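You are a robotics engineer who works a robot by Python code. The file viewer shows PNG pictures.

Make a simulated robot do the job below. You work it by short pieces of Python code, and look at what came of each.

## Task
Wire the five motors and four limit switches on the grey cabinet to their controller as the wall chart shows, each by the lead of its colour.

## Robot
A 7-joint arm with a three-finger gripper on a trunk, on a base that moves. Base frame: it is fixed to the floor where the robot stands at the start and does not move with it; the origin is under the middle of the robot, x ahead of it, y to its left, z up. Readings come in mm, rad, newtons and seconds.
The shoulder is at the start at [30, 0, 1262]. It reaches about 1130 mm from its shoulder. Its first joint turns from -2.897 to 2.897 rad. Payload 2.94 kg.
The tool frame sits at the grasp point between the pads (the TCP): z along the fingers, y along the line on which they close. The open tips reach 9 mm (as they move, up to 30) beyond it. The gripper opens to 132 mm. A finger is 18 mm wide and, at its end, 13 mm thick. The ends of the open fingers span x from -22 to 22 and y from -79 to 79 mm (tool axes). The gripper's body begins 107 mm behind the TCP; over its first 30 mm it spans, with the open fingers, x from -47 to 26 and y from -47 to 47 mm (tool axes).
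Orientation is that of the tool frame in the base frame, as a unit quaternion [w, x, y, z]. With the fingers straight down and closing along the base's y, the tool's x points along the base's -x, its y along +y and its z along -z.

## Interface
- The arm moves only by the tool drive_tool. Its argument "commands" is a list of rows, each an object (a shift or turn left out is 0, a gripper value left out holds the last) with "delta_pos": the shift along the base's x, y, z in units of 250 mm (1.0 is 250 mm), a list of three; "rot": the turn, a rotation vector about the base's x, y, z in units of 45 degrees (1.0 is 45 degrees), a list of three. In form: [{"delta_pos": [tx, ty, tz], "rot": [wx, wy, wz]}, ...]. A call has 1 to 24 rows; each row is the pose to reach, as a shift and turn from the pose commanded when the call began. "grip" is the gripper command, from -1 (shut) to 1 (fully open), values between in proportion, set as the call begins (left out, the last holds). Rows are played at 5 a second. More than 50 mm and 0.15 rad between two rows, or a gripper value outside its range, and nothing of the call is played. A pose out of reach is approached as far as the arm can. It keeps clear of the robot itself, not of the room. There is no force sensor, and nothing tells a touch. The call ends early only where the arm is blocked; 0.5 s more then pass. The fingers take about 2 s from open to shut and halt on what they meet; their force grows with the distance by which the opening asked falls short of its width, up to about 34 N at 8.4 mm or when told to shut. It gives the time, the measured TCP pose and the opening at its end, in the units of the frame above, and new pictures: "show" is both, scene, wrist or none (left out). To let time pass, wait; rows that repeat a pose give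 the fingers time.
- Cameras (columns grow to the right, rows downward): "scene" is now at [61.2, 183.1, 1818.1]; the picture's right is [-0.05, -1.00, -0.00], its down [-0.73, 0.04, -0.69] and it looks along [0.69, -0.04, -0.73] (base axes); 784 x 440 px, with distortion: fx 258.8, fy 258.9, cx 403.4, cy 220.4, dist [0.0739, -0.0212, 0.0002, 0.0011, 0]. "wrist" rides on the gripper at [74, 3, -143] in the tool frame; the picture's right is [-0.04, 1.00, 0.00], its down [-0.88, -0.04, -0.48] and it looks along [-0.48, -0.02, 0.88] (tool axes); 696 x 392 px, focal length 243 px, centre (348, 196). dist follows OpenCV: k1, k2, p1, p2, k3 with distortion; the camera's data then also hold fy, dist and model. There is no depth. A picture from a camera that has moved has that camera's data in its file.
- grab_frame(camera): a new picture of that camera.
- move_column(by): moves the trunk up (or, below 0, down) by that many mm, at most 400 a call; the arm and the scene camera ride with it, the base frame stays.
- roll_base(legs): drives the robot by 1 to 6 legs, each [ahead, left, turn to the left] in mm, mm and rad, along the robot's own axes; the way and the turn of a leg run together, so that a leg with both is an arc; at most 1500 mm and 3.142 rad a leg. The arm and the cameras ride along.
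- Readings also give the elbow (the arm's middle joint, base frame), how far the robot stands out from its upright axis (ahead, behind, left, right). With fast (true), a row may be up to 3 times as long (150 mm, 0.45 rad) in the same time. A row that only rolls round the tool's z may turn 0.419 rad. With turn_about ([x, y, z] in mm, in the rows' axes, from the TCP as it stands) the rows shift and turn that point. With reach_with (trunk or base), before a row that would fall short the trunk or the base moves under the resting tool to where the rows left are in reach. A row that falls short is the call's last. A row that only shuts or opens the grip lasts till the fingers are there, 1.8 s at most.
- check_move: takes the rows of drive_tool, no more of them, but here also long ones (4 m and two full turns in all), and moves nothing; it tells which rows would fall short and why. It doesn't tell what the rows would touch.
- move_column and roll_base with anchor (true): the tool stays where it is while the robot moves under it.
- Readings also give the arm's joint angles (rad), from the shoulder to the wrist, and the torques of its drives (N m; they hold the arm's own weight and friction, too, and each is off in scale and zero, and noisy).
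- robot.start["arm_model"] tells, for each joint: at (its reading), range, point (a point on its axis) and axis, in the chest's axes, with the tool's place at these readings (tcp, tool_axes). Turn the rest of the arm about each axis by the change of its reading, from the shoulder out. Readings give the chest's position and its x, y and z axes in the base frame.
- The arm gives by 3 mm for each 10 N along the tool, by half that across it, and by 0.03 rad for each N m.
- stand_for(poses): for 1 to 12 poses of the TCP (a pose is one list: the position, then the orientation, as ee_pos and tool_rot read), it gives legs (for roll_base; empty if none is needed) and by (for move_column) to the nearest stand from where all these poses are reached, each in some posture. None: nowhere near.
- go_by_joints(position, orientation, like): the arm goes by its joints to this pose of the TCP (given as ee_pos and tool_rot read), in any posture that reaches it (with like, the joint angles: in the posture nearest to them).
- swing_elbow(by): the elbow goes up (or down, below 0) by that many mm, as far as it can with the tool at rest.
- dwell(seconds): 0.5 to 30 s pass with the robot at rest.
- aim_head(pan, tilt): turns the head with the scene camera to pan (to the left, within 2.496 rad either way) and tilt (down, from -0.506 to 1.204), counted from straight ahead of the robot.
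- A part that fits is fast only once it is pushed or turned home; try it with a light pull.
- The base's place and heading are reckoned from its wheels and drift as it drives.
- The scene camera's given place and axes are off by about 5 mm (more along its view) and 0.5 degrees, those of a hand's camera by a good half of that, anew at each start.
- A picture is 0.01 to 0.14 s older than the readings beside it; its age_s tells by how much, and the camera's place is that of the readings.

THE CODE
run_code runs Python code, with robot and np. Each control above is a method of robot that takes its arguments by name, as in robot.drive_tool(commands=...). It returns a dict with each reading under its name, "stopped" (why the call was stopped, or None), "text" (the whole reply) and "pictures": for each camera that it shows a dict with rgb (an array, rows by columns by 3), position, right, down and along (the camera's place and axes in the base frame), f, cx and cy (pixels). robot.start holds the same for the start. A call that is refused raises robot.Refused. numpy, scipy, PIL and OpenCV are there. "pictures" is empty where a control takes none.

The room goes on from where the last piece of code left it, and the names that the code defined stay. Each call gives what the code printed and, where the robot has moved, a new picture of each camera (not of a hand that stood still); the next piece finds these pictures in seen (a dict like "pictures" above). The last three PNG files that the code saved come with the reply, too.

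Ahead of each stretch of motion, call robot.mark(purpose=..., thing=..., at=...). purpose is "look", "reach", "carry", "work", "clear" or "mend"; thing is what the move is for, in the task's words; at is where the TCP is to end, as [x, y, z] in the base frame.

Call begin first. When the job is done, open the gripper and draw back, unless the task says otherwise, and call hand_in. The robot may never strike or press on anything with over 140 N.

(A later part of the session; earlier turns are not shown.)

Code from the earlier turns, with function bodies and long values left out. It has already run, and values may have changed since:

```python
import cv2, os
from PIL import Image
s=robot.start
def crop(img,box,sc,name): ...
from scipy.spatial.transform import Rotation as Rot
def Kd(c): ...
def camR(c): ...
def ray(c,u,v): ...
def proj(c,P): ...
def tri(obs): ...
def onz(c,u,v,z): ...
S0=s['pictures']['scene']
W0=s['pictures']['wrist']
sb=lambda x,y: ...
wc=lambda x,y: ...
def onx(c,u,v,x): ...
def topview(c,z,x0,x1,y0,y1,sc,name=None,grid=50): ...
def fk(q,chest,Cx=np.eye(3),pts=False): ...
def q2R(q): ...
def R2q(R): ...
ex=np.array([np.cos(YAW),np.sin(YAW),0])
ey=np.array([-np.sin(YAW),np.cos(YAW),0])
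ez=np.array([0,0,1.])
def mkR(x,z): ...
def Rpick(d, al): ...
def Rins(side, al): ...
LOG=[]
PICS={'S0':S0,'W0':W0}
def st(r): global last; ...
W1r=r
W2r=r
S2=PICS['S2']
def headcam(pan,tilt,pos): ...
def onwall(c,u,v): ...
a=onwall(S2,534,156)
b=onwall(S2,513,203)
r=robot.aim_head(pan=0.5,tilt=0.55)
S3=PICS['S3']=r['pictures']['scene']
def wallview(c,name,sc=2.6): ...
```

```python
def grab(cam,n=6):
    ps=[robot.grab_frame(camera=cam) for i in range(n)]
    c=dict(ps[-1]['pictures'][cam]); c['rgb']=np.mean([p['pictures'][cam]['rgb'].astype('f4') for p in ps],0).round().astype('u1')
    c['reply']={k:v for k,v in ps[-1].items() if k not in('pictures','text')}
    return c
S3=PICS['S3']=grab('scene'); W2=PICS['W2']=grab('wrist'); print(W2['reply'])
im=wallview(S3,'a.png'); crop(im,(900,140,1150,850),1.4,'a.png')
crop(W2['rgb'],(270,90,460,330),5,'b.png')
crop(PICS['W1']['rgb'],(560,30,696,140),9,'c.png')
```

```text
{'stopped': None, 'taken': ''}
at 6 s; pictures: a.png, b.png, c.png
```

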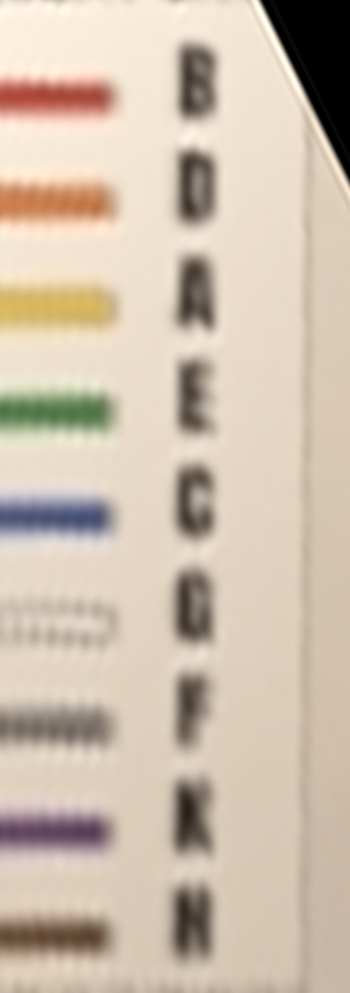

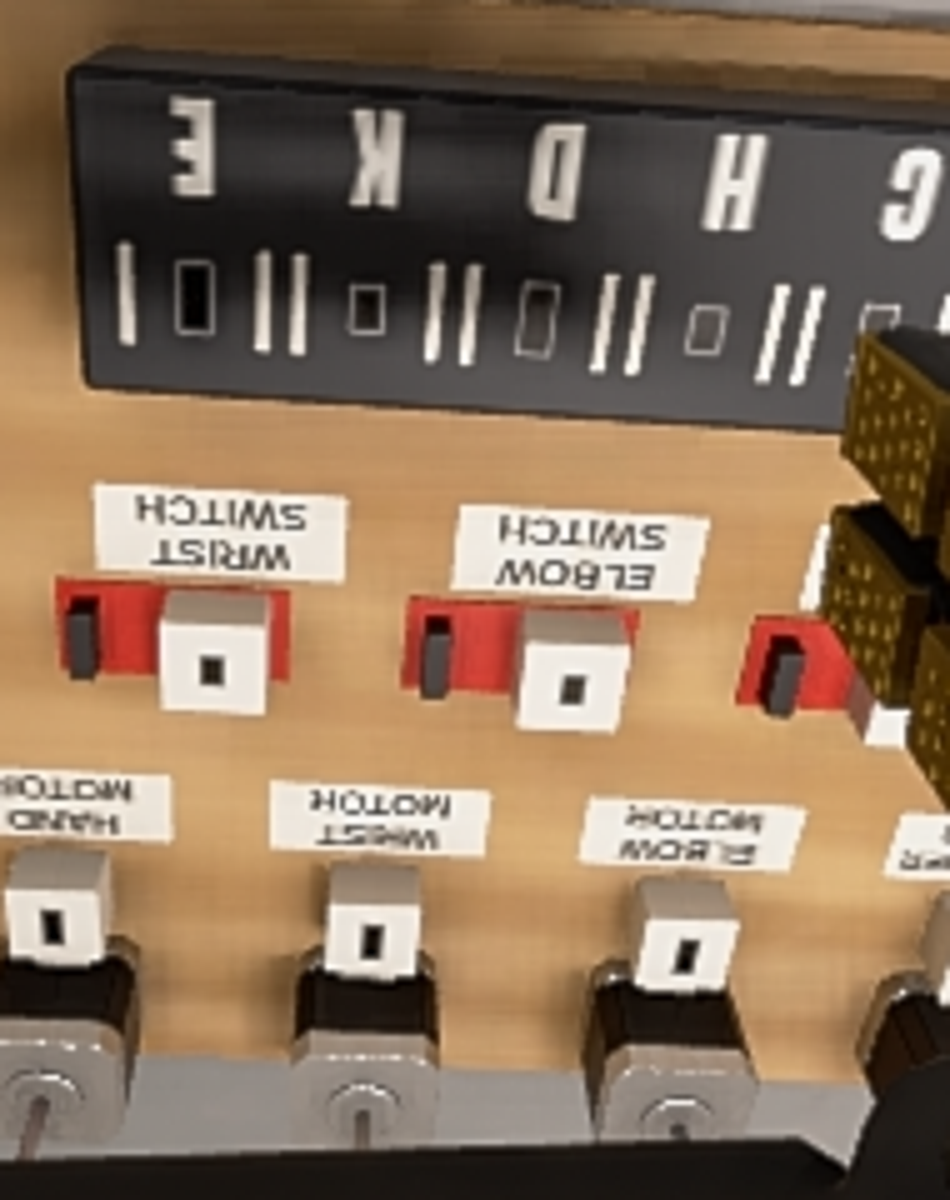

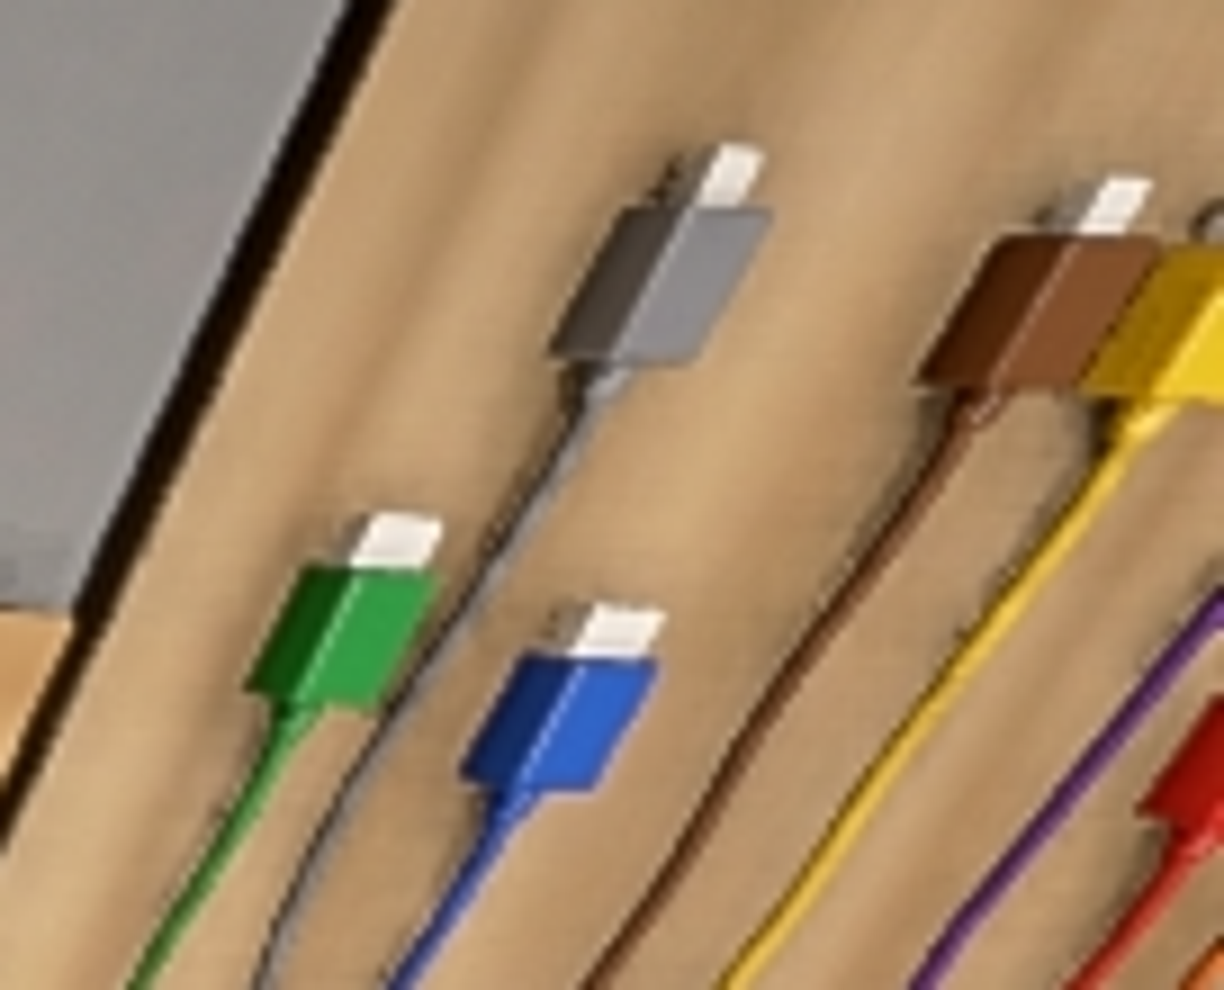

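```python
W1=PICS['W1']
def zoom(c,box,sc,name=None,marks=None,step=10,gamma=1.0):
    x0,y0,x1,y1=[int(b) for b in box]; img=c['rgb'] if isinstance(c,dict) else c
    M=np.array([[1/sc,0,x0],[0,1/sc,y0]],'f4')   # output px (i,j) = source (x0+i/sc, y0+j/sc)
    im=cv2.warpAffine(np.ascontiguousarray(img),M,(int((x1-x0)*sc),int((y1-y0)*sc)),flags=cv2.INTER_CUBIC|cv2.WARP_INVERSE_MAP)
    if gamma!=1: im=(255*(im/255.)**gamma).astype('u1')
    for x in range(-(-x0//step)*step,x1,step):
        q=int((x-x0)*sc); cv2.line(im,(q,0),(q,6),(0,255,255),1); cv2.putText(im,str(x),(q-10,17),0,.35,(0,255,255),1)
    for y in range(-(-y0//step)*step,y1,step):
        q=int((y-y0)*sc); cv2.line(im,(0,q),(6,q),(0,255,255),1); cv2.putText(im,str(y),(8,q+4),0,.35,(0,255,255),1)
    if marks is not None:
        for u,v in marks: cv2.drawMarker(im,(int(round((u-x0)*sc)),int(round((v-y0)*sc))),(255,0,255),cv2.MARKER_CROSS,7,1)
    if name: Image.fromarray(im).save(name)
    return im
zoom(W1,(270,80,460,270),6,'a.png');zoom(W0,(540,150,696,240),9,'b.png');zoom(W0,(285,190,475,330),6,'c.png');
```

```text
at 6 s; pictures: a.png, b.png, c.png
```

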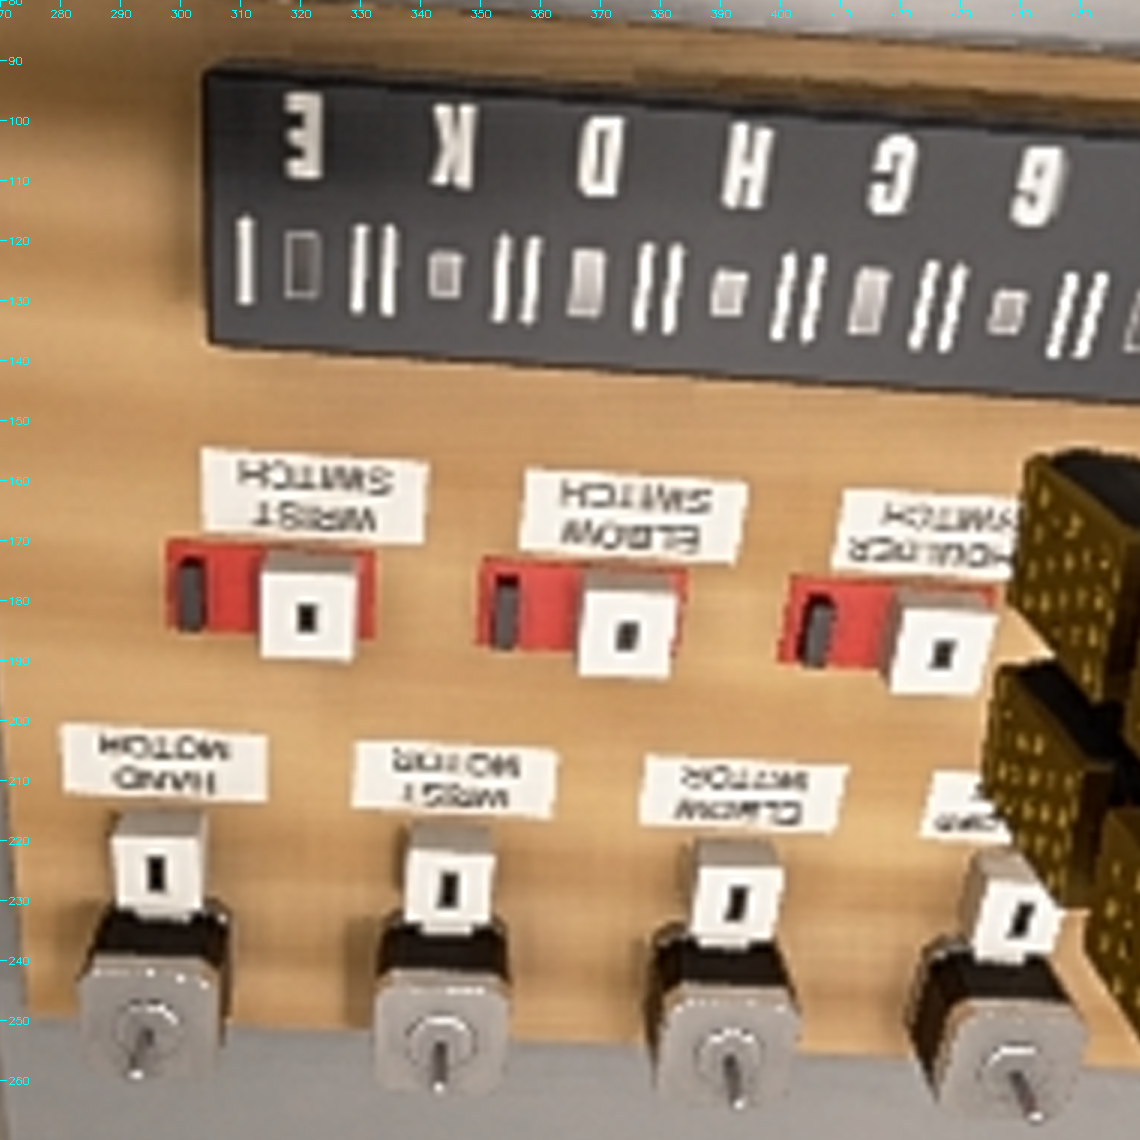

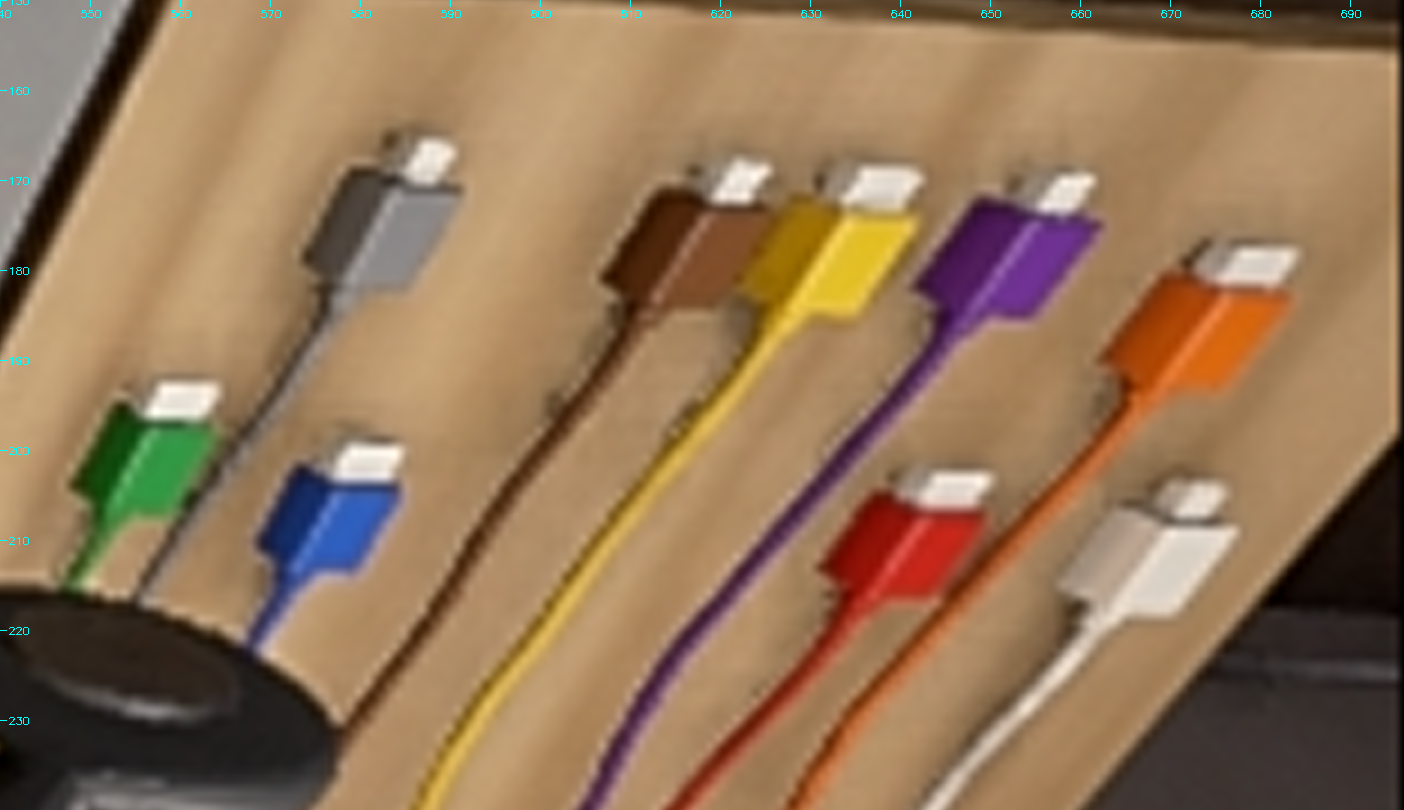

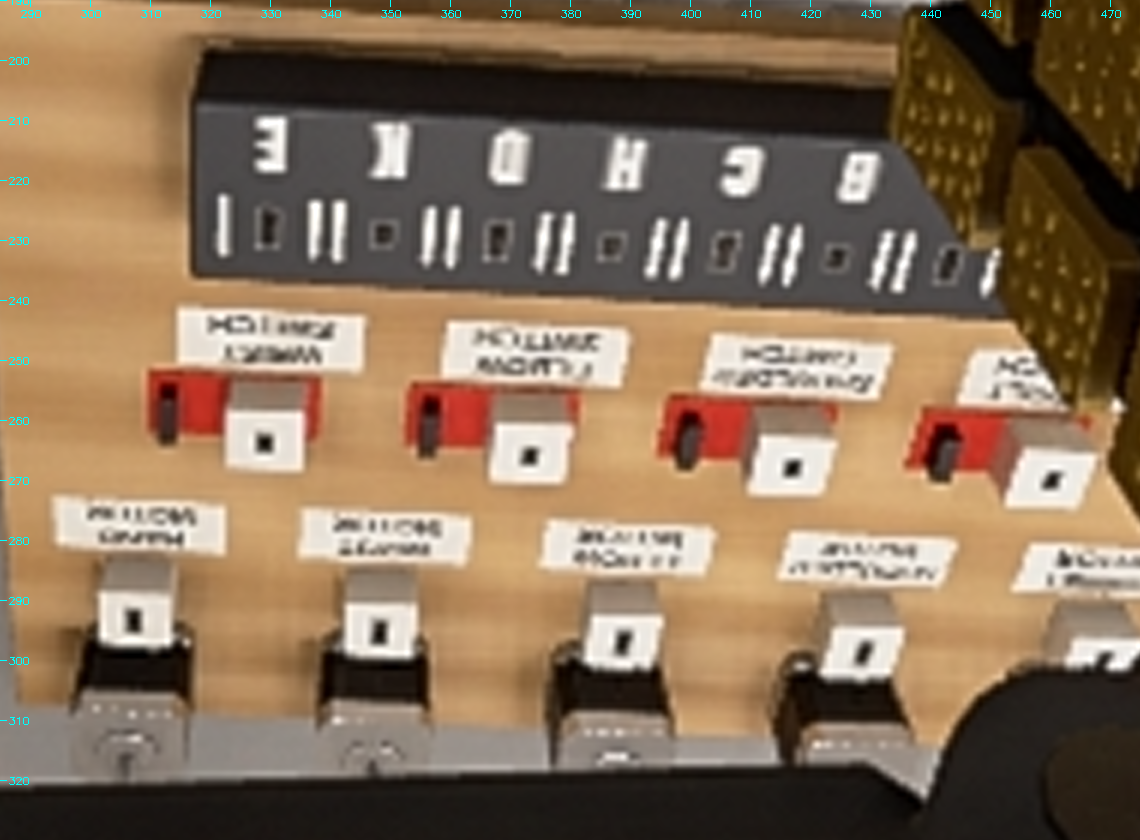

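```python
w0c=lambda x,y:(285+x/6,190+y/6); w1a=lambda x,y:(270+x/6,80+y/6); w2b=lambda x,y:(270+(x+.5)/5-.5,90+(y+.5)/5-.5)
w0b=lambda x,y:(540+x/9,150+y/9); w1c=lambda x,y:(560+(x+.5)/9-.5,30+(y+.5)/9-.5)
O={'E':((268,227),(302,264),(195,297)),'K':((384,234),(446,274),(367,308)),'D':((497,239),(587,283),(538,320)),'H':((611,245),(728,293),(706,329)),
'wsw':((264,442),(307,618),(211,670)),'esw':((530,455),(627,635),(572,689)),'hm':((133,620),(156,874),(52,927)),'wm':((379,632),(449,890),(372,942)),'em':((623,642),(737,904),(686,958)),
'label wsw':((178,306),(203,448),(95,483)),'label esw':((628,328),(748,483),(709,518)),'motor top':((128,745),(146,1030),(42,1103))}
for k,(a,b,c) in O.items():
    print(k,*tri([(W0,*w0c(*a)),(W1,*w1a(*b)),(W2,*w2b(*c))]),'|',*tri([(W0,*w0c(*a)),(W1,*w1a(*b))]),'|',*tri([(W1,*w1a(*b)),(W2,*w2b(*c))]))
G={'g top fl':((221,420),(441,573)),'g top bl':((168,518),(381,709)),'g top br':((105,515),(297,703)),'g top fr':((150,415),(354,569)),'g bot br':((72,487),(246,687)),'g bot fr':((122,400),(308,565)),'g tip l':((221,382),(445,519)),'g tip r':((163,381),(373,512)),
'gr top fl':((463,186),(774,211)),'gr top bl':((406,293),(696,364)),'gr top br':((340,288),(612,360)),'gr top fr':((397,180),(693,208)),'gr bot br':((304,260),(549,354)),'gr bot fr':((355,170),(625,208)),'gr tip l':((458,143),(766,148)),'gr tip r':((422,138),(722,143))}
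for k,(a,b) in G.items(): print(k,*tri([(W0,*w0b(*a)),(W1,*w1c(*b))]), onz(W1,*w1c(*b),770 if 'top' in k else 757))
```

```text
E [ 627.27 -336.76  827.04] [0.94 0.13 0.97] | [ 627.35 -337.2   827.3 ] [0.46 0.46] | [ 629.13 -337.44  819.32] [0.28 0.28]
K [ 630.88 -302.06  827.97] [0.82 0.27 0.98] | [ 631.19 -302.53  827.73] [0.36 0.36] | [ 632.68 -301.84  821.08] [0.48 0.48]
D [ 634.7  -267.82  827.79] [1.04 0.36 1.36] | [ 635.01 -268.46  827.13] [0.35 0.35] | [ 633.79 -267.63  831.3 ] [0.83 0.83]
H [ 638.22 -233.56  828.31] [0.91 0.64 1.36] | [ 639.05 -233.97  826.77] [0.23 0.23] | [ 637.21 -233.91  832.14] [0.92 0.92]
wsw [ 729.2  -347.24  810.88] [0.95 0.24 0.73] | [ 728.8  -347.51  811.53] [0.57 0.57] | [ 729.34 -346.84  810.46] [0.26 0.26]
esw [ 737.14 -256.11  813.68] [0.82 0.27 1.05] | [ 737.6  -256.56  812.91] [0.28 0.28] | [ 736.38 -255.89  815.14] [0.63 0.63]
hm [ 815.27 -403.05  811.52] [0.91 0.5  0.77] | [ 814.54 -403.2   811.99] [0.61 0.61] | [ 813.03 -401.65  814.17] [0.3 0.3]
wm [ 824.04 -311.5   813.24] [1.1  0.15 1.05] | [ 824.05 -312.01  813.02] [0.58 0.58] | [ 822.84 -310.88  814.71] [0.48 0.48]
em [ 831.53 -221.13  815.69] [0.99 0.36 1.19] | [ 833.53 -221.17  813.13] [0.2 0.2] | [ 828.9  -221.57  819.13] [0.6 0.6]
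label wsw [ 684.44 -374.14  791.38] [1.24 0.39 1.  ] | [ 683.73 -374.39  792.61] [0.73 0.73] | [ 684.43 -373.58  791.07] [0.44 0.44]
label esw [ 700.59 -220.1   792.96] [1.5  0.35 1.59] | [ 701.59 -220.55  791.06] [0.67 0.67] | [ 699.09 -220.24  796.85] [0.82 0.82]
motor top [ 858.02 -407.6   834.63] [1.88 0.46 2.25] | [ 861.77 -409.17  829.69] [0.24 0.24] | [ 850.95 -404.65  842.52] [0.66 0.66]
g top fl [611.47 113.83 774.83] [0.32 0.32] [612.12 118.18 770.  ]
g top bl [632.96 107.59 779.86] [0.41 0.41] [634.95 117.93 770.  ]
g top br [631.31  92.88 779.94] [0.09 0.09] [633.21 102.23 770.  ]
g top fr [610.28  99.39 773.66] [0.25 0.25] [610.76 102.53 770.  ]
g bot br [630.04  92.29 769.94] [0.3 0.3] [632.38 103.89 757.  ]
g bot fr [610.25  98.22 766.55] [0.63 0.63] [611.49 106.26 757.  ]
g tip l [602.83 111.59 773.64] [0.26 0.26] [604.79 127.59 757.  ]
g tip r [600.94  97.14 775.47] [0.45 0.45] [603.03 114.11 757.  ]
gr top fl [558.25 141.27 775.94] [0.19 0.19] [558.31 147.3  770.  ]
gr top bl [579.96 135.6  780.06] [0.09 0.09] [580.61 146.12 770.  ]
gr top br [578.82 122.74 778.85] [0.16 0.16] [579.36 131.58 770.  ]
gr top fr [557.24 129.56 774.08] [0.01 0.01] [557.28 133.74 770.  ]
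gr bot br [578.2  124.87 766.31] [0.51 0.51] [578.72 133.44 757.  ]
gr bot fr [556.79 124.49 768.93] [0.61 0.61] [556.88 135.58 757.  ]
gr tip l [549.25 137.17 774.61] [0.52 0.52] [549.07 154.85 757.  ]
gr tip r [548.22 130.44 773.8 ] [0.45 0.45] [548.01 147.09 757.  ]
at 6 s; pictures: none, as the robot has not moved
```

```python
import time
# furniture frame
def uv(P): P=np.array(P,float); return np.array([P@ex,P@ey,P[2]])
def xy(u,v,z): return u*ex+v*ey+z*ez
print('sock top corners',[uv(onz(W1,*w1a(*p),812)) for p in[(115,840),(203,845),(200,915),(118,910)]],'centre',uv(onz(W1,*w1a(156,874),812)))
for z in(786,792): print('sock base front',z,uv(onz(W1,*w1a(160,812),z)),'motor base',uv(onz(W1,*w1a(215,903),z)))
for z in(825,830,835,840): print('motor top',z,[uv(onz(W1,*w1a(*p),z)) for p in[(150,957),(82,1020),(219,1020),(146,1030)]])
zoom(W1,(470,0,696,230),5,'a.png'); zoom(W2,(560,20,696,220),6,'b.png')
zoom(W2,(110,140,600,340),2.8,'c.png',step=20,gamma=.6)
print(W2['position'],W2['right'],W2['down'],W2['along'])
```

```text
sock top corners [array([ 839.97, -327.29,  812.  ]), array([ 840.25, -300.29,  812.  ]), array([ 867.14, -301.95,  812.  ]), array([ 866.69, -327.81,  812.  ])] centre [ 852.04 -315.22  812.  ]
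sock base front 786 [ 846.09 -318.5   786.  ] motor base [ 881.69 -301.44  786.  ]
sock base front 792 [ 842.11 -317.24  792.  ] motor base [ 877.18 -300.43  792.  ]
motor top 825 [array([ 874.36, -315.6 ,  825.  ]), array([ 901.12, -338.42,  825.  ]), array([ 898.57, -294.68,  825.  ]), array([ 904.1 , -318.18,  825.  ])]
motor top 830 [array([ 870.3 , -314.48,  830.  ]), array([ 896.69, -336.98,  830.  ]), array([ 894.18, -293.85,  830.  ]), array([ 899.63, -317.02,  830.  ])]
motor top 835 [array([ 866.24, -313.36,  835.  ]), array([ 892.26, -335.55,  835.  ]), array([ 889.78, -293.02,  835.  ]), array([ 895.16, -315.86,  835.  ])]
motor top 840 [array([ 862.18, -312.24,  840.  ]), array([ 887.82, -334.11,  840.  ]), array([ 885.38, -292.19,  840.  ]), array([ 890.68, -314.71,  840.  ])]
[ 554.1 -293.3 1066.1] [0.04 1.   0.  ] [ 0.88 -0.04  0.47] [ 0.47 -0.02 -0.88]
at 6 s; pictures: a.png, b.png, c.png
```

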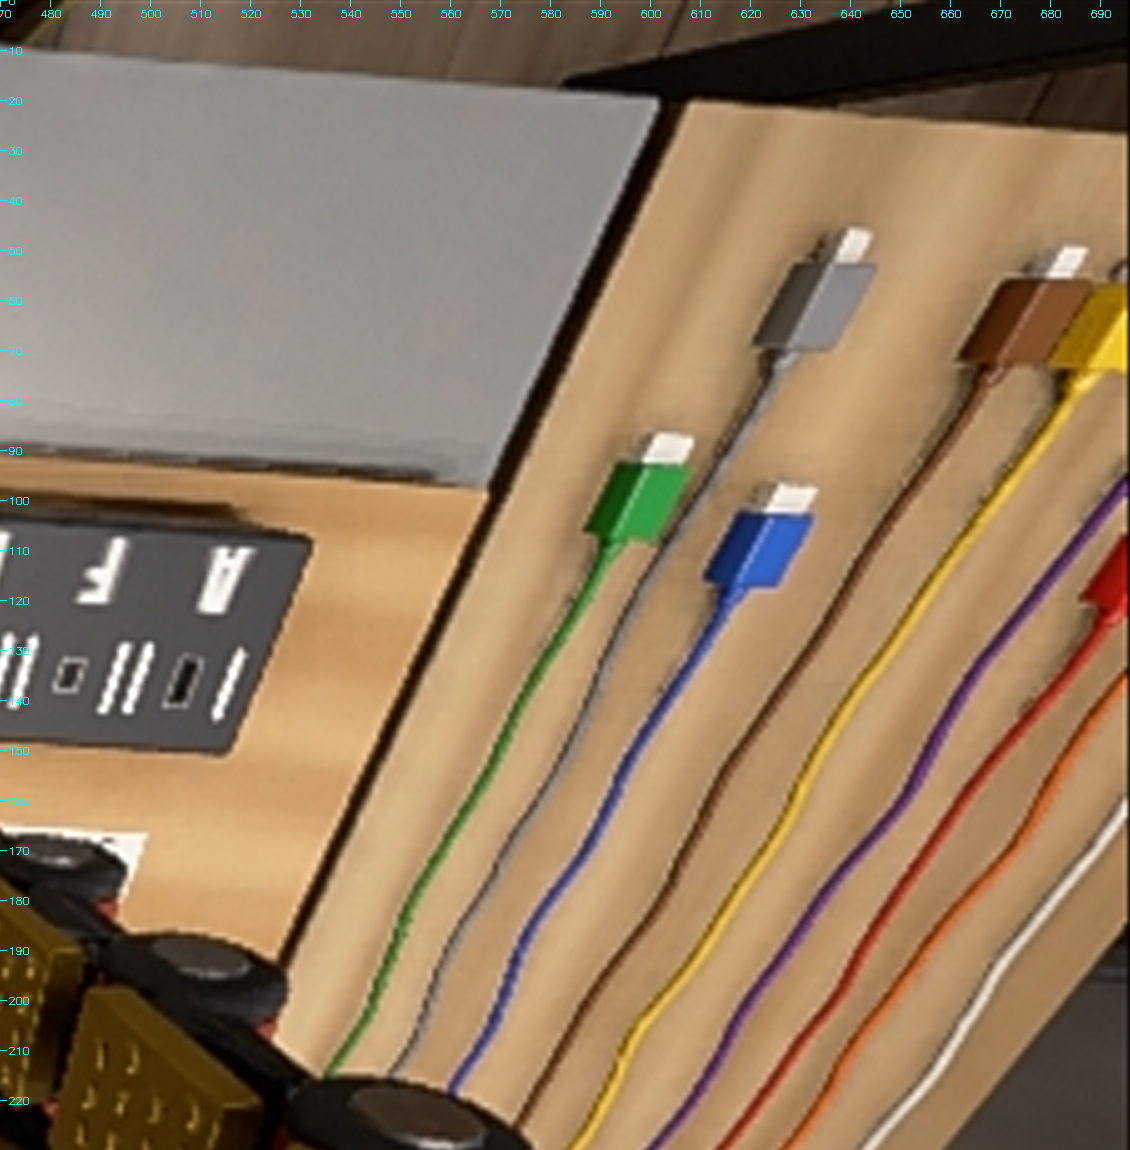

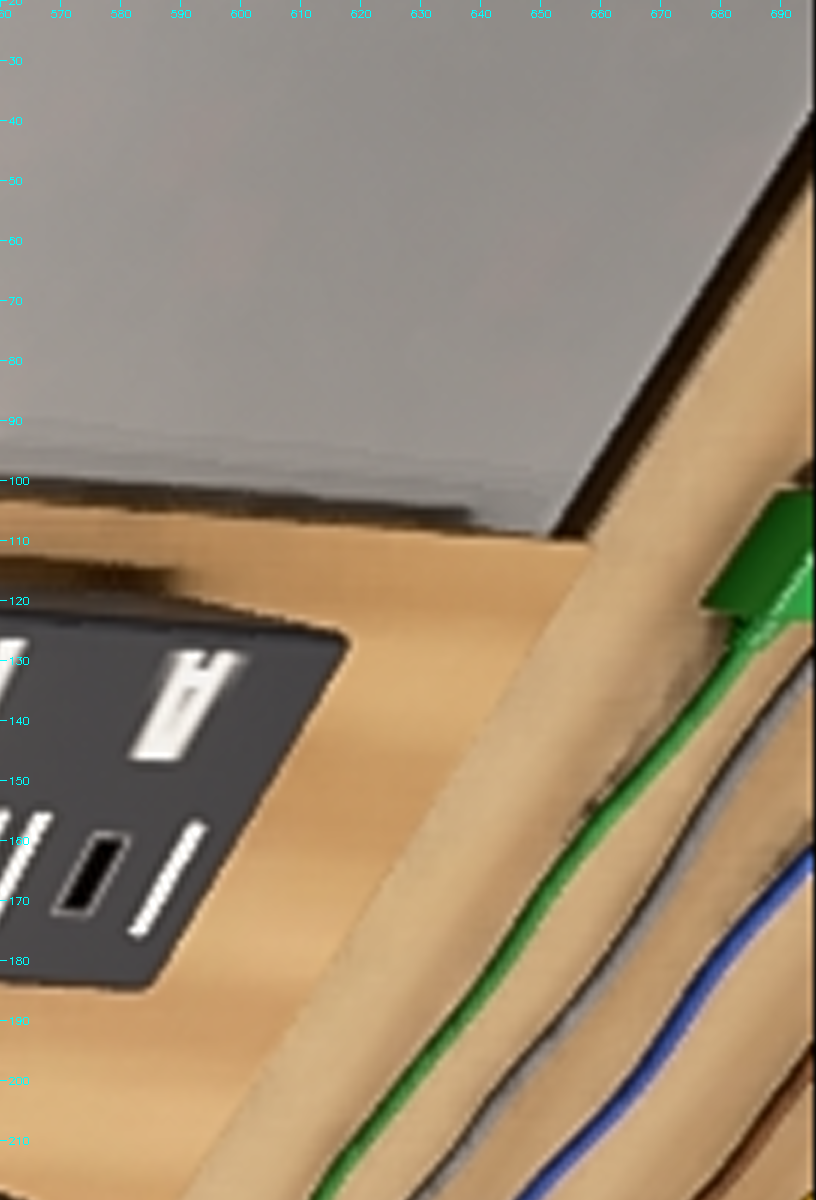

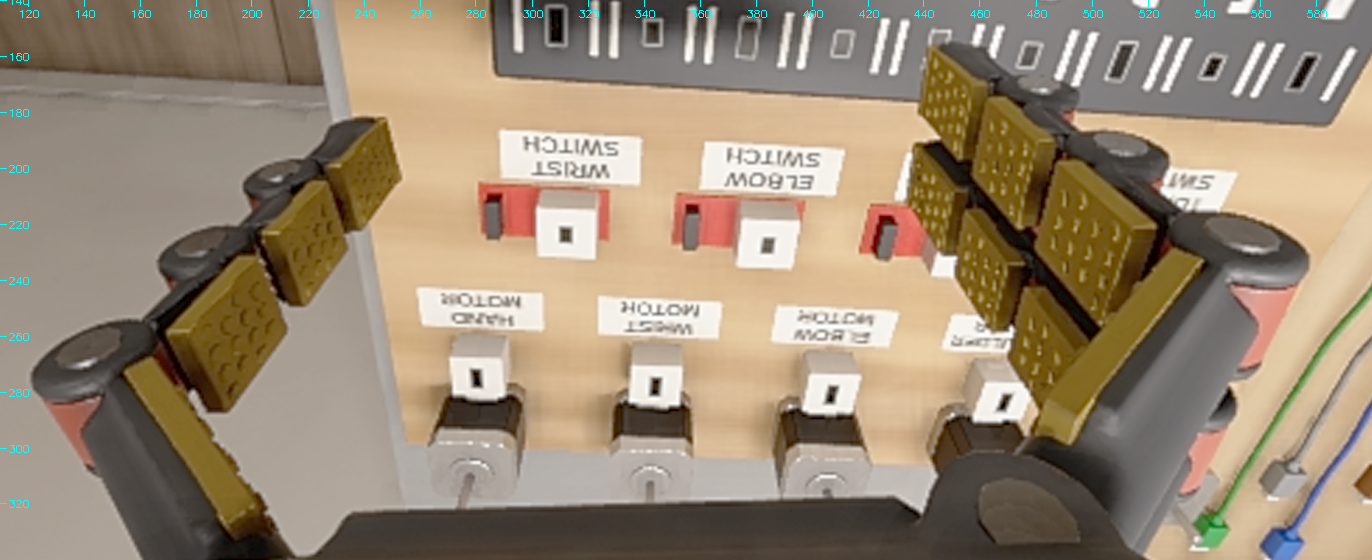

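```python
from scipy.spatial.transform import Slerp
from scipy.optimize import least_squares
def toolcam(c,r):
    R=q2R(r['tool_rot']); p=np.array(r['ee_pos']); return R.T@(c['position']-p), R.T@camR(c)
tcs=[toolcam(W0,s),toolcam(W1,W1r),toolcam(W2,W2r)]
for t in tcs: print(t[0],np.degrees(Rot.from_matrix(t[1]).as_rotvec()))
CP=np.mean([t[0] for t in tcs],0); CR=Rot.from_matrix([t[1] for t in tcs]).mean().as_matrix()
TC=dict(position=CP,right=CR[:,0],down=CR[:,1],along=CR[:,2],f=242.8,cx=348.,cy=196.)
def ony(c,u,v,y):
    o,r=ray(c,u,v); return o+r*(y-o[1])/r[1]
cc=lambda x,y:(110+x/2.8,140+y/2.8)
for n,p,y in[('T tip+',(388,119),-66),('T tip-',(401,178),-66),('T root+',(342,163),-66),('T root-',(364,226),-66),('A tip+',(928,46),66),('A tip-',(917,106),66),('B tip+',(914,144),66),('B tip-',(908,199),66),('A root+',(972,90),66),('A root-',(962,153),66)]:
    print(n,ony(TC,*cc(*p),y))
print('board FL',tri([(W1,470+490/5,492/5),(W2,560+592/6,20+545/6)]))
print('ctrl FL',tri([(W1,470+312/5,541/5),(W2,560+349/6,20+638/6)]))
print('green bot',tri([(W1,470+585/5,531/5),(W2,560+702/6,20+604/6),(W0,*w0b(72,487))]))
print('cab FL',tri([(W1,470+659/5,99/5),(W0,540+143/9,150-3.5)]))
print('green far',onz(W2,542,329,772),onz(S2,421,230,772))
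pts=[xy(u,v,780) for u in(510,1090) for v in(440,-380)]
for pan in(-0.6,-0.4,-0.2,0,0.1):
  for tilt in (0.55,0.65,0.8):
    c=headcam(pan,tilt,np.array([250,185,1715.]));p=proj(c,pts);print(pan,tilt,p.round().astype(int).tolist(),round(cv2.contourArea(p[[0,1,3,2]].astype('f4'))))
```

```text
[  74.39    4.99 -143.14] [-21.98 -23.    90.36]
[  73.31    3.24 -141.19] [-21.93 -22.89  90.37]
[  74.79    3.34 -142.34] [-21.97 -22.85  90.38]
T tip+ [  7.19 -66.     5.8 ]
T tip- [ -8.46 -66.     4.47]
T root+ [  9.05 -66.   -19.38]
T root- [ -7.3 -66.  -18.4]
A tip+ [15.5  66.   18.38]
A tip- [-1.37 66.   19.85]
B tip+ [-11.63  66.    18.11]
B tip- [-27.91  66.    16.62]
A root+ [15.37 66.   -9.16]
A root- [ 0.67 66.   -9.95]
board FL (array([611.68,  31.59, 799.92]), array([0.79, 0.79]))
ctrl FL (array([616.58, -42.95, 836.22]), array([0.95, 0.95]))
green bot (array([629.03,  90.23, 773.22]), array([1.2 , 1.23, 0.8 ]))
cab FL (array([513.84,  70.44, 763.67]), array([0.5, 0.5]))
green far [1025.53   66.73  772.  ] [1051.05   57.29  772.  ]
-0.6 0.55 [[251, 550], [513, 369], [247, 338], [424, 269]] 40166
-0.6 0.65 [[268, 488], [507, 335], [253, 307], [424, 242]] 33427
-0.6 0.8 [[286, 415], [501, 290], [260, 264], [424, 203]] 27296
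-0.4 0.55 [[279, 508], [555, 398], [294, 314], [465, 274]] 38226
-0.4 0.65 [[291, 453], [545, 360], [298, 285], [464, 248]] 31895
-0.4 0.8 [[304, 387], [535, 312], [301, 244], [463, 208]] 26281
-0.2 0.55 [[305, 475], [602, 441], [336, 299], [508, 287]] 39463
-0.2 0.65 [[314, 426], [587, 397], [338, 271], [506, 259]] 32841
-0.2 0.8 [[324, 366], [570, 342], [339, 231], [505, 220]] 26973
0 0.55 [[331, 452], [656, 500], [374, 291], [558, 308]] 44016
0 0.65 [[338, 406], [633, 449], [375, 264], [553, 279]] 36450
0 0.8 [[344, 350], [608, 385], [375, 224], [550, 238]] 29515
0.1 0.55 [[344, 443], [684, 537], [393, 290], [587, 322]] 47498
0.1 0.65 [[349, 399], [658, 481], [393, 262], [580, 292]] 39400
0.1 0.8 [[354, 344], [627, 411], [393, 223], [574, 251]] 31609
at 6 s; pictures: none, as the robot has not moved
```

```python
CMD=[np.array(last['ee_pos']),camR(W2)@CR.T]
GRIP=[1.0]
def g_of(w): return float(np.clip(w/66-1,-1,1))
def plan(way,v=220,w=0.6,blend=0.5,start=None,nmin=2,ease=True):
    """rows (pos,R) along rounded way points, eased in and out; v mm/s, w rad/s peak"""
    P=[(start or CMD)[0]]+[np.array(p,float) for p,_ in way]; Rs=[(start or CMD)[1]]
    for _,R in way: Rs.append(Rs[-1] if R is None else R)
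    rot=Rot.from_matrix(Rs); T=[0]
    for i in range(len(way)): T.append(T[-1]+max(np.linalg.norm(P[i+1]-P[i])/v,(rot[i+1]*rot[i].inv()).magnitude()/w,1e-3))
    T=np.array(T);P=np.array(P);sl=Slerp(T,rot); lin=lambda t:np.array([np.interp(t,T,P[:,k]) for k in range(3)])
    def at(t):
        for i in range(1,len(T)-1):
            b=blend*min(T[i]-T[i-1],T[i+1]-T[i])
            if b>0 and abs(t-T[i])<b:
                a=(t-T[i]+b)/(2*b); p=(1-a)**2*lin(T[i]-b)+2*a*(1-a)*P[i]+a*a*lin(T[i]+b)
                r0,r1=sl(T[i]-b),sl(T[i]+b); rv=(1-a)**2*(r0*rot[i].inv()).as_rotvec()+a*a*(r1*rot[i].inv()).as_rotvec()
                return p,(Rot.from_rotvec(rv)*rot[i]).as_matrix()
        return lin(t),sl(t).as_matrix()
    ta=min(0.4,T[-1]) if ease else 0; tot=T[-1]+ta; n=max(nmin,int(np.ceil(tot/0.2-1e-6))); out=[]
    for k in range(1,n+1):
        t=tot*k/n
        x=t if not ease else (t*t/(2*ta) if t<ta else (T[-1]-(tot-t)**2/(2*ta) if t>tot-ta else t-ta/2))
        out.append(at(min(max(x,0),T[-1])))
    return out
def rows_of(path,base): return [{'delta_pos':((p-base[0])/250).tolist(),'rot':(Rot.from_matrix(R@base[1].T).as_rotvec()/(np.pi/4)).tolist()} for p,R in path]
def pose_err(r):
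    return np.array(r['ee_pos'])-CMD[0], np.degrees(Rot.from_matrix(q2R(r['tool_rot'])@CMD[1].T).as_rotvec())
def play(path,width=None,quiet=False,**kw):
    global last
    if width is not None: GRIP[0]=g_of(width); kw['grip']=GRIP[0]
    while path:
        n=min(24,len(path))
        while Rot.from_matrix(path[n-1][1]@CMD[1].T).magnitude()>3.0 or any(Rot.from_matrix(R@CMD[1].T).magnitude()>3.0 for _,R in path[:n]): n-=1
        part,path=path[:n],path[n:]
        r=robot.drive_tool(commands=rows_of(part,CMD),show='none' if path else 'wrist',**kw); kw.pop('grip',None); last=r; LOG.append({k:v for k,v in r.items() if k!='pictures'})
        if r['stopped']:
            print('STOPPED',r['text']); CMD[0]=np.array(r['ee_pos']);CMD[1]=q2R(r['tool_rot']); raise RuntimeError('stopped')
        CMD[0],CMD[1]=part[-1][0].copy(),part[-1][1].copy()
    e=pose_err(r)
    if not quiet: print('t %.1f'%r['time'],'uvz',uv(r['ee_pos']),'err',uv(e[0]),uv(e[1]),'grip',r['grip_width'],'q',np.array(r['joint angles']))
    return r
def move(way,width=None,v=220,w=0.6,blend=0.5,nmin=2,**kw): return play(plan(way,v,w,blend,nmin=nmin),width,**kw)
def check(way):
    path=plan(way,v=900,w=2.5); r=robot.check_move(commands=rows_of(path,CMD)); print(r['text']); return r
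def snap(name,n=5):
    c=grab('wrist',n); c['r']={k:v for k,v in last.items() if k not in('pictures',)}; c['cmd']=(CMD[0].copy(),CMD[1].copy()); PICS[name]=c
    t=toolcam(c,last); return c
RV=mkR(-ex,-ez)
robot.mark(purpose='reach',thing='far plug of the green lead',at=[1010,67,800])
robot.aim_head(pan=-0.3,tilt=0.72)
move([([790,-120,925],mkR(-(ex+[1,0,0]),-ez))],width=30)
W3=snap('W3'); print(toolcam(W3,last)[0], W3['position']-last['pictures']['wrist']['position'])
move([([960,50,880],RV)])
W4=snap('W4'); print(toolcam(W4,last)[0], W4['position']-last['pictures']['wrist']['position'])
zoom(W3,(0,0,696,392),2,'a.png',step=50);zoom(W4,(0,0,696,392),2,'b.png',step=50);
```

```text
t 9.7 uvz [796.08 -37.49 926.7 ] err [-2.14 -0.73  1.7 ] [ 0.13 -0.22  0.25] grip 29.6 q [ 0.21  0.34  0.48  1.57  0.    0.74 -0.17]
[  74.21    4.32 -142.99] [0. 0. 0.]
t 11.9 uvz [947.49 151.17 880.5 ] err [-2.03  1.09  0.5 ] [ 0.01 -0.11  0.27] grip 29.6 q [-0.07  0.79  0.33  1.07  0.    0.94  0.17]
[  72.61    4.36 -141.94] [0. 0. 0.]
at 12 s; pictures: scene, wrist, a.png, b.png
```

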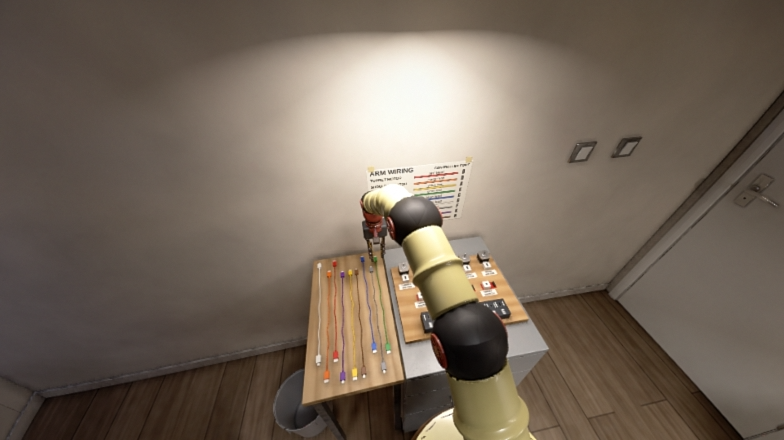

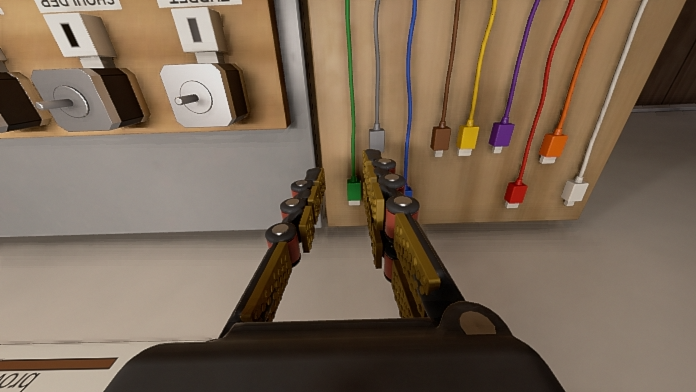

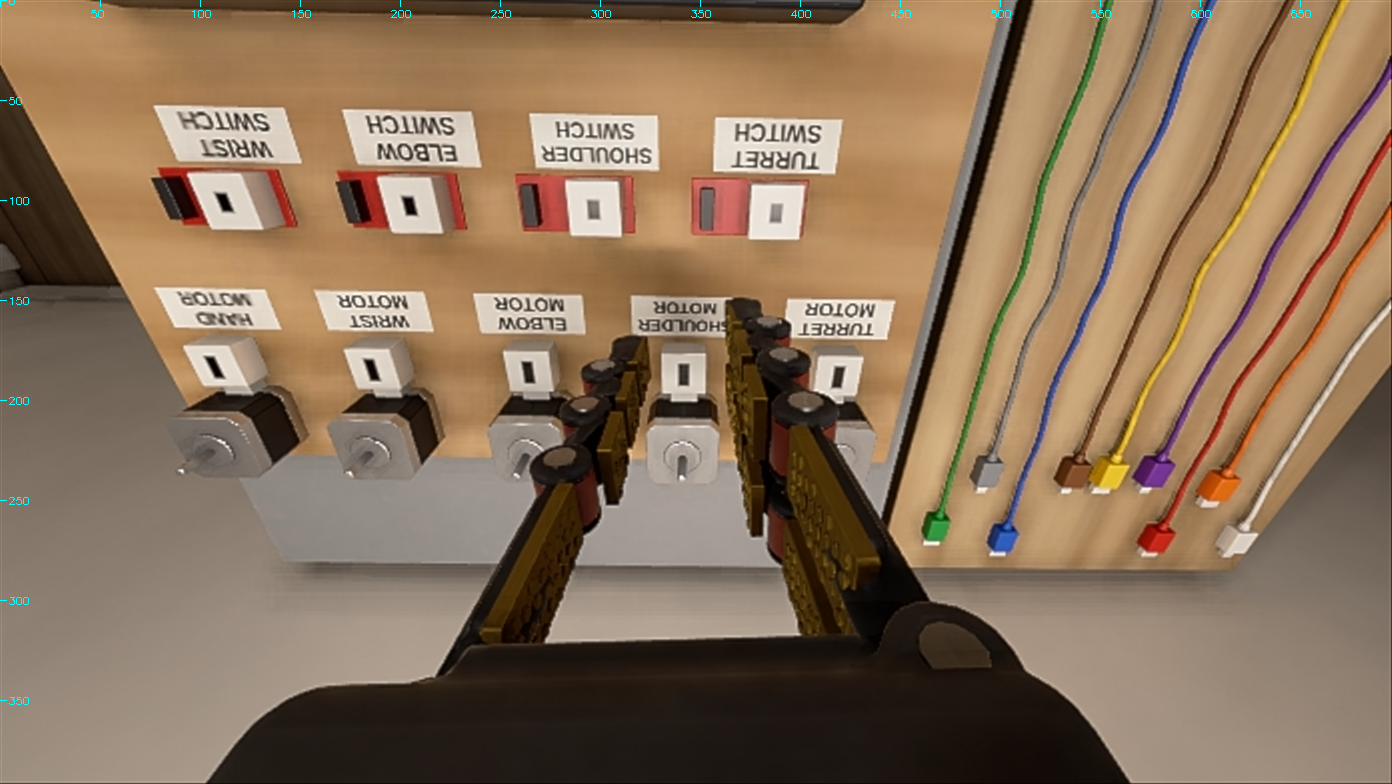

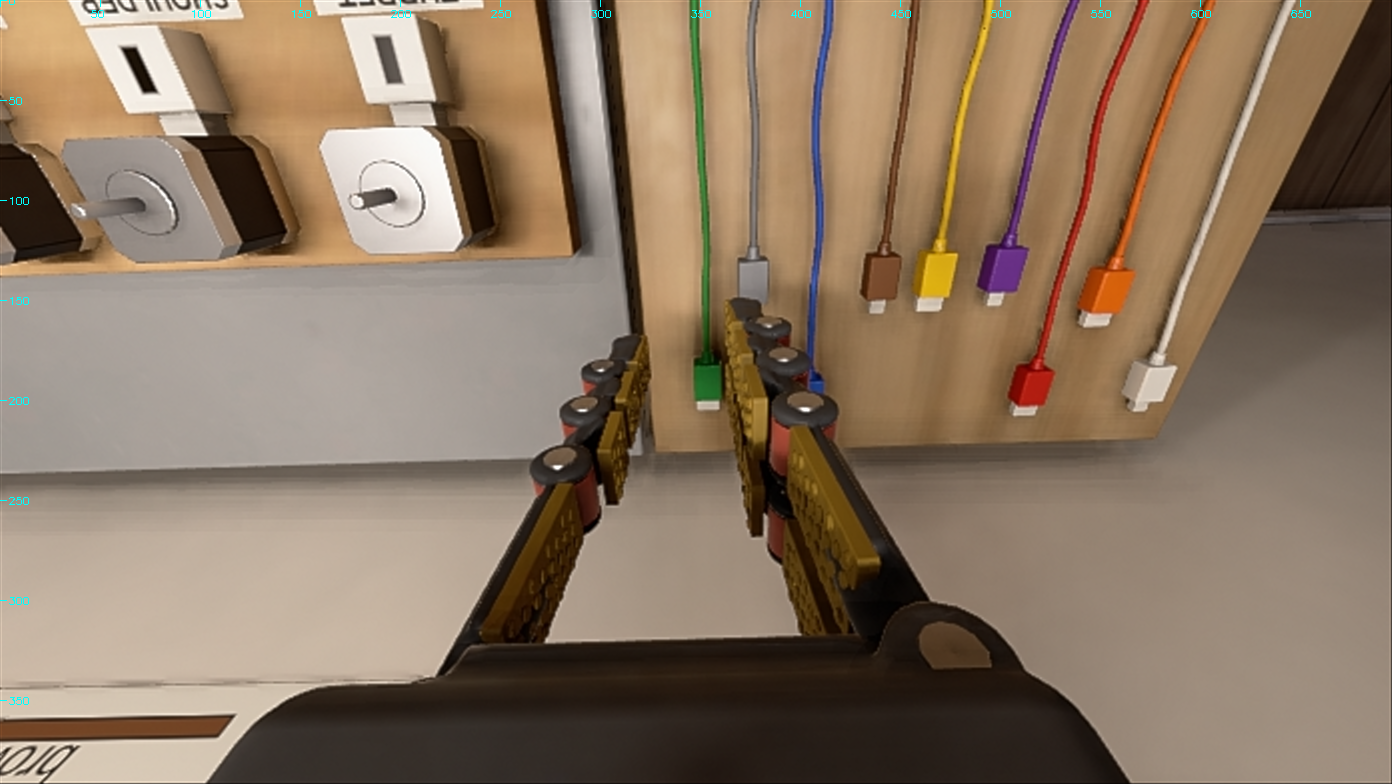

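```python
for n in('W3','W4'):
    c=PICS[n];p,R=c['cmd']; print(n,R.T@(c['position']-p),np.degrees(Rot.from_matrix(R.T@camR(c)@CR.T).as_rotvec()))
zoom(W4,(20,0,330,150),4.5,'a.png');zoom(W4,(335,115,600,230),5.2,'b.png');zoom(W3,(440,215,640,295),7,'c.png');
```

```text
W3 [  76.97    3.08 -144.4 ] [-0.07 -0.23 -0.17]
W4 [  74.94    5.09 -142.3 ] [ 0.03  0.01 -0.21]
at 12 s; pictures: a.png, b.png, c.png
```

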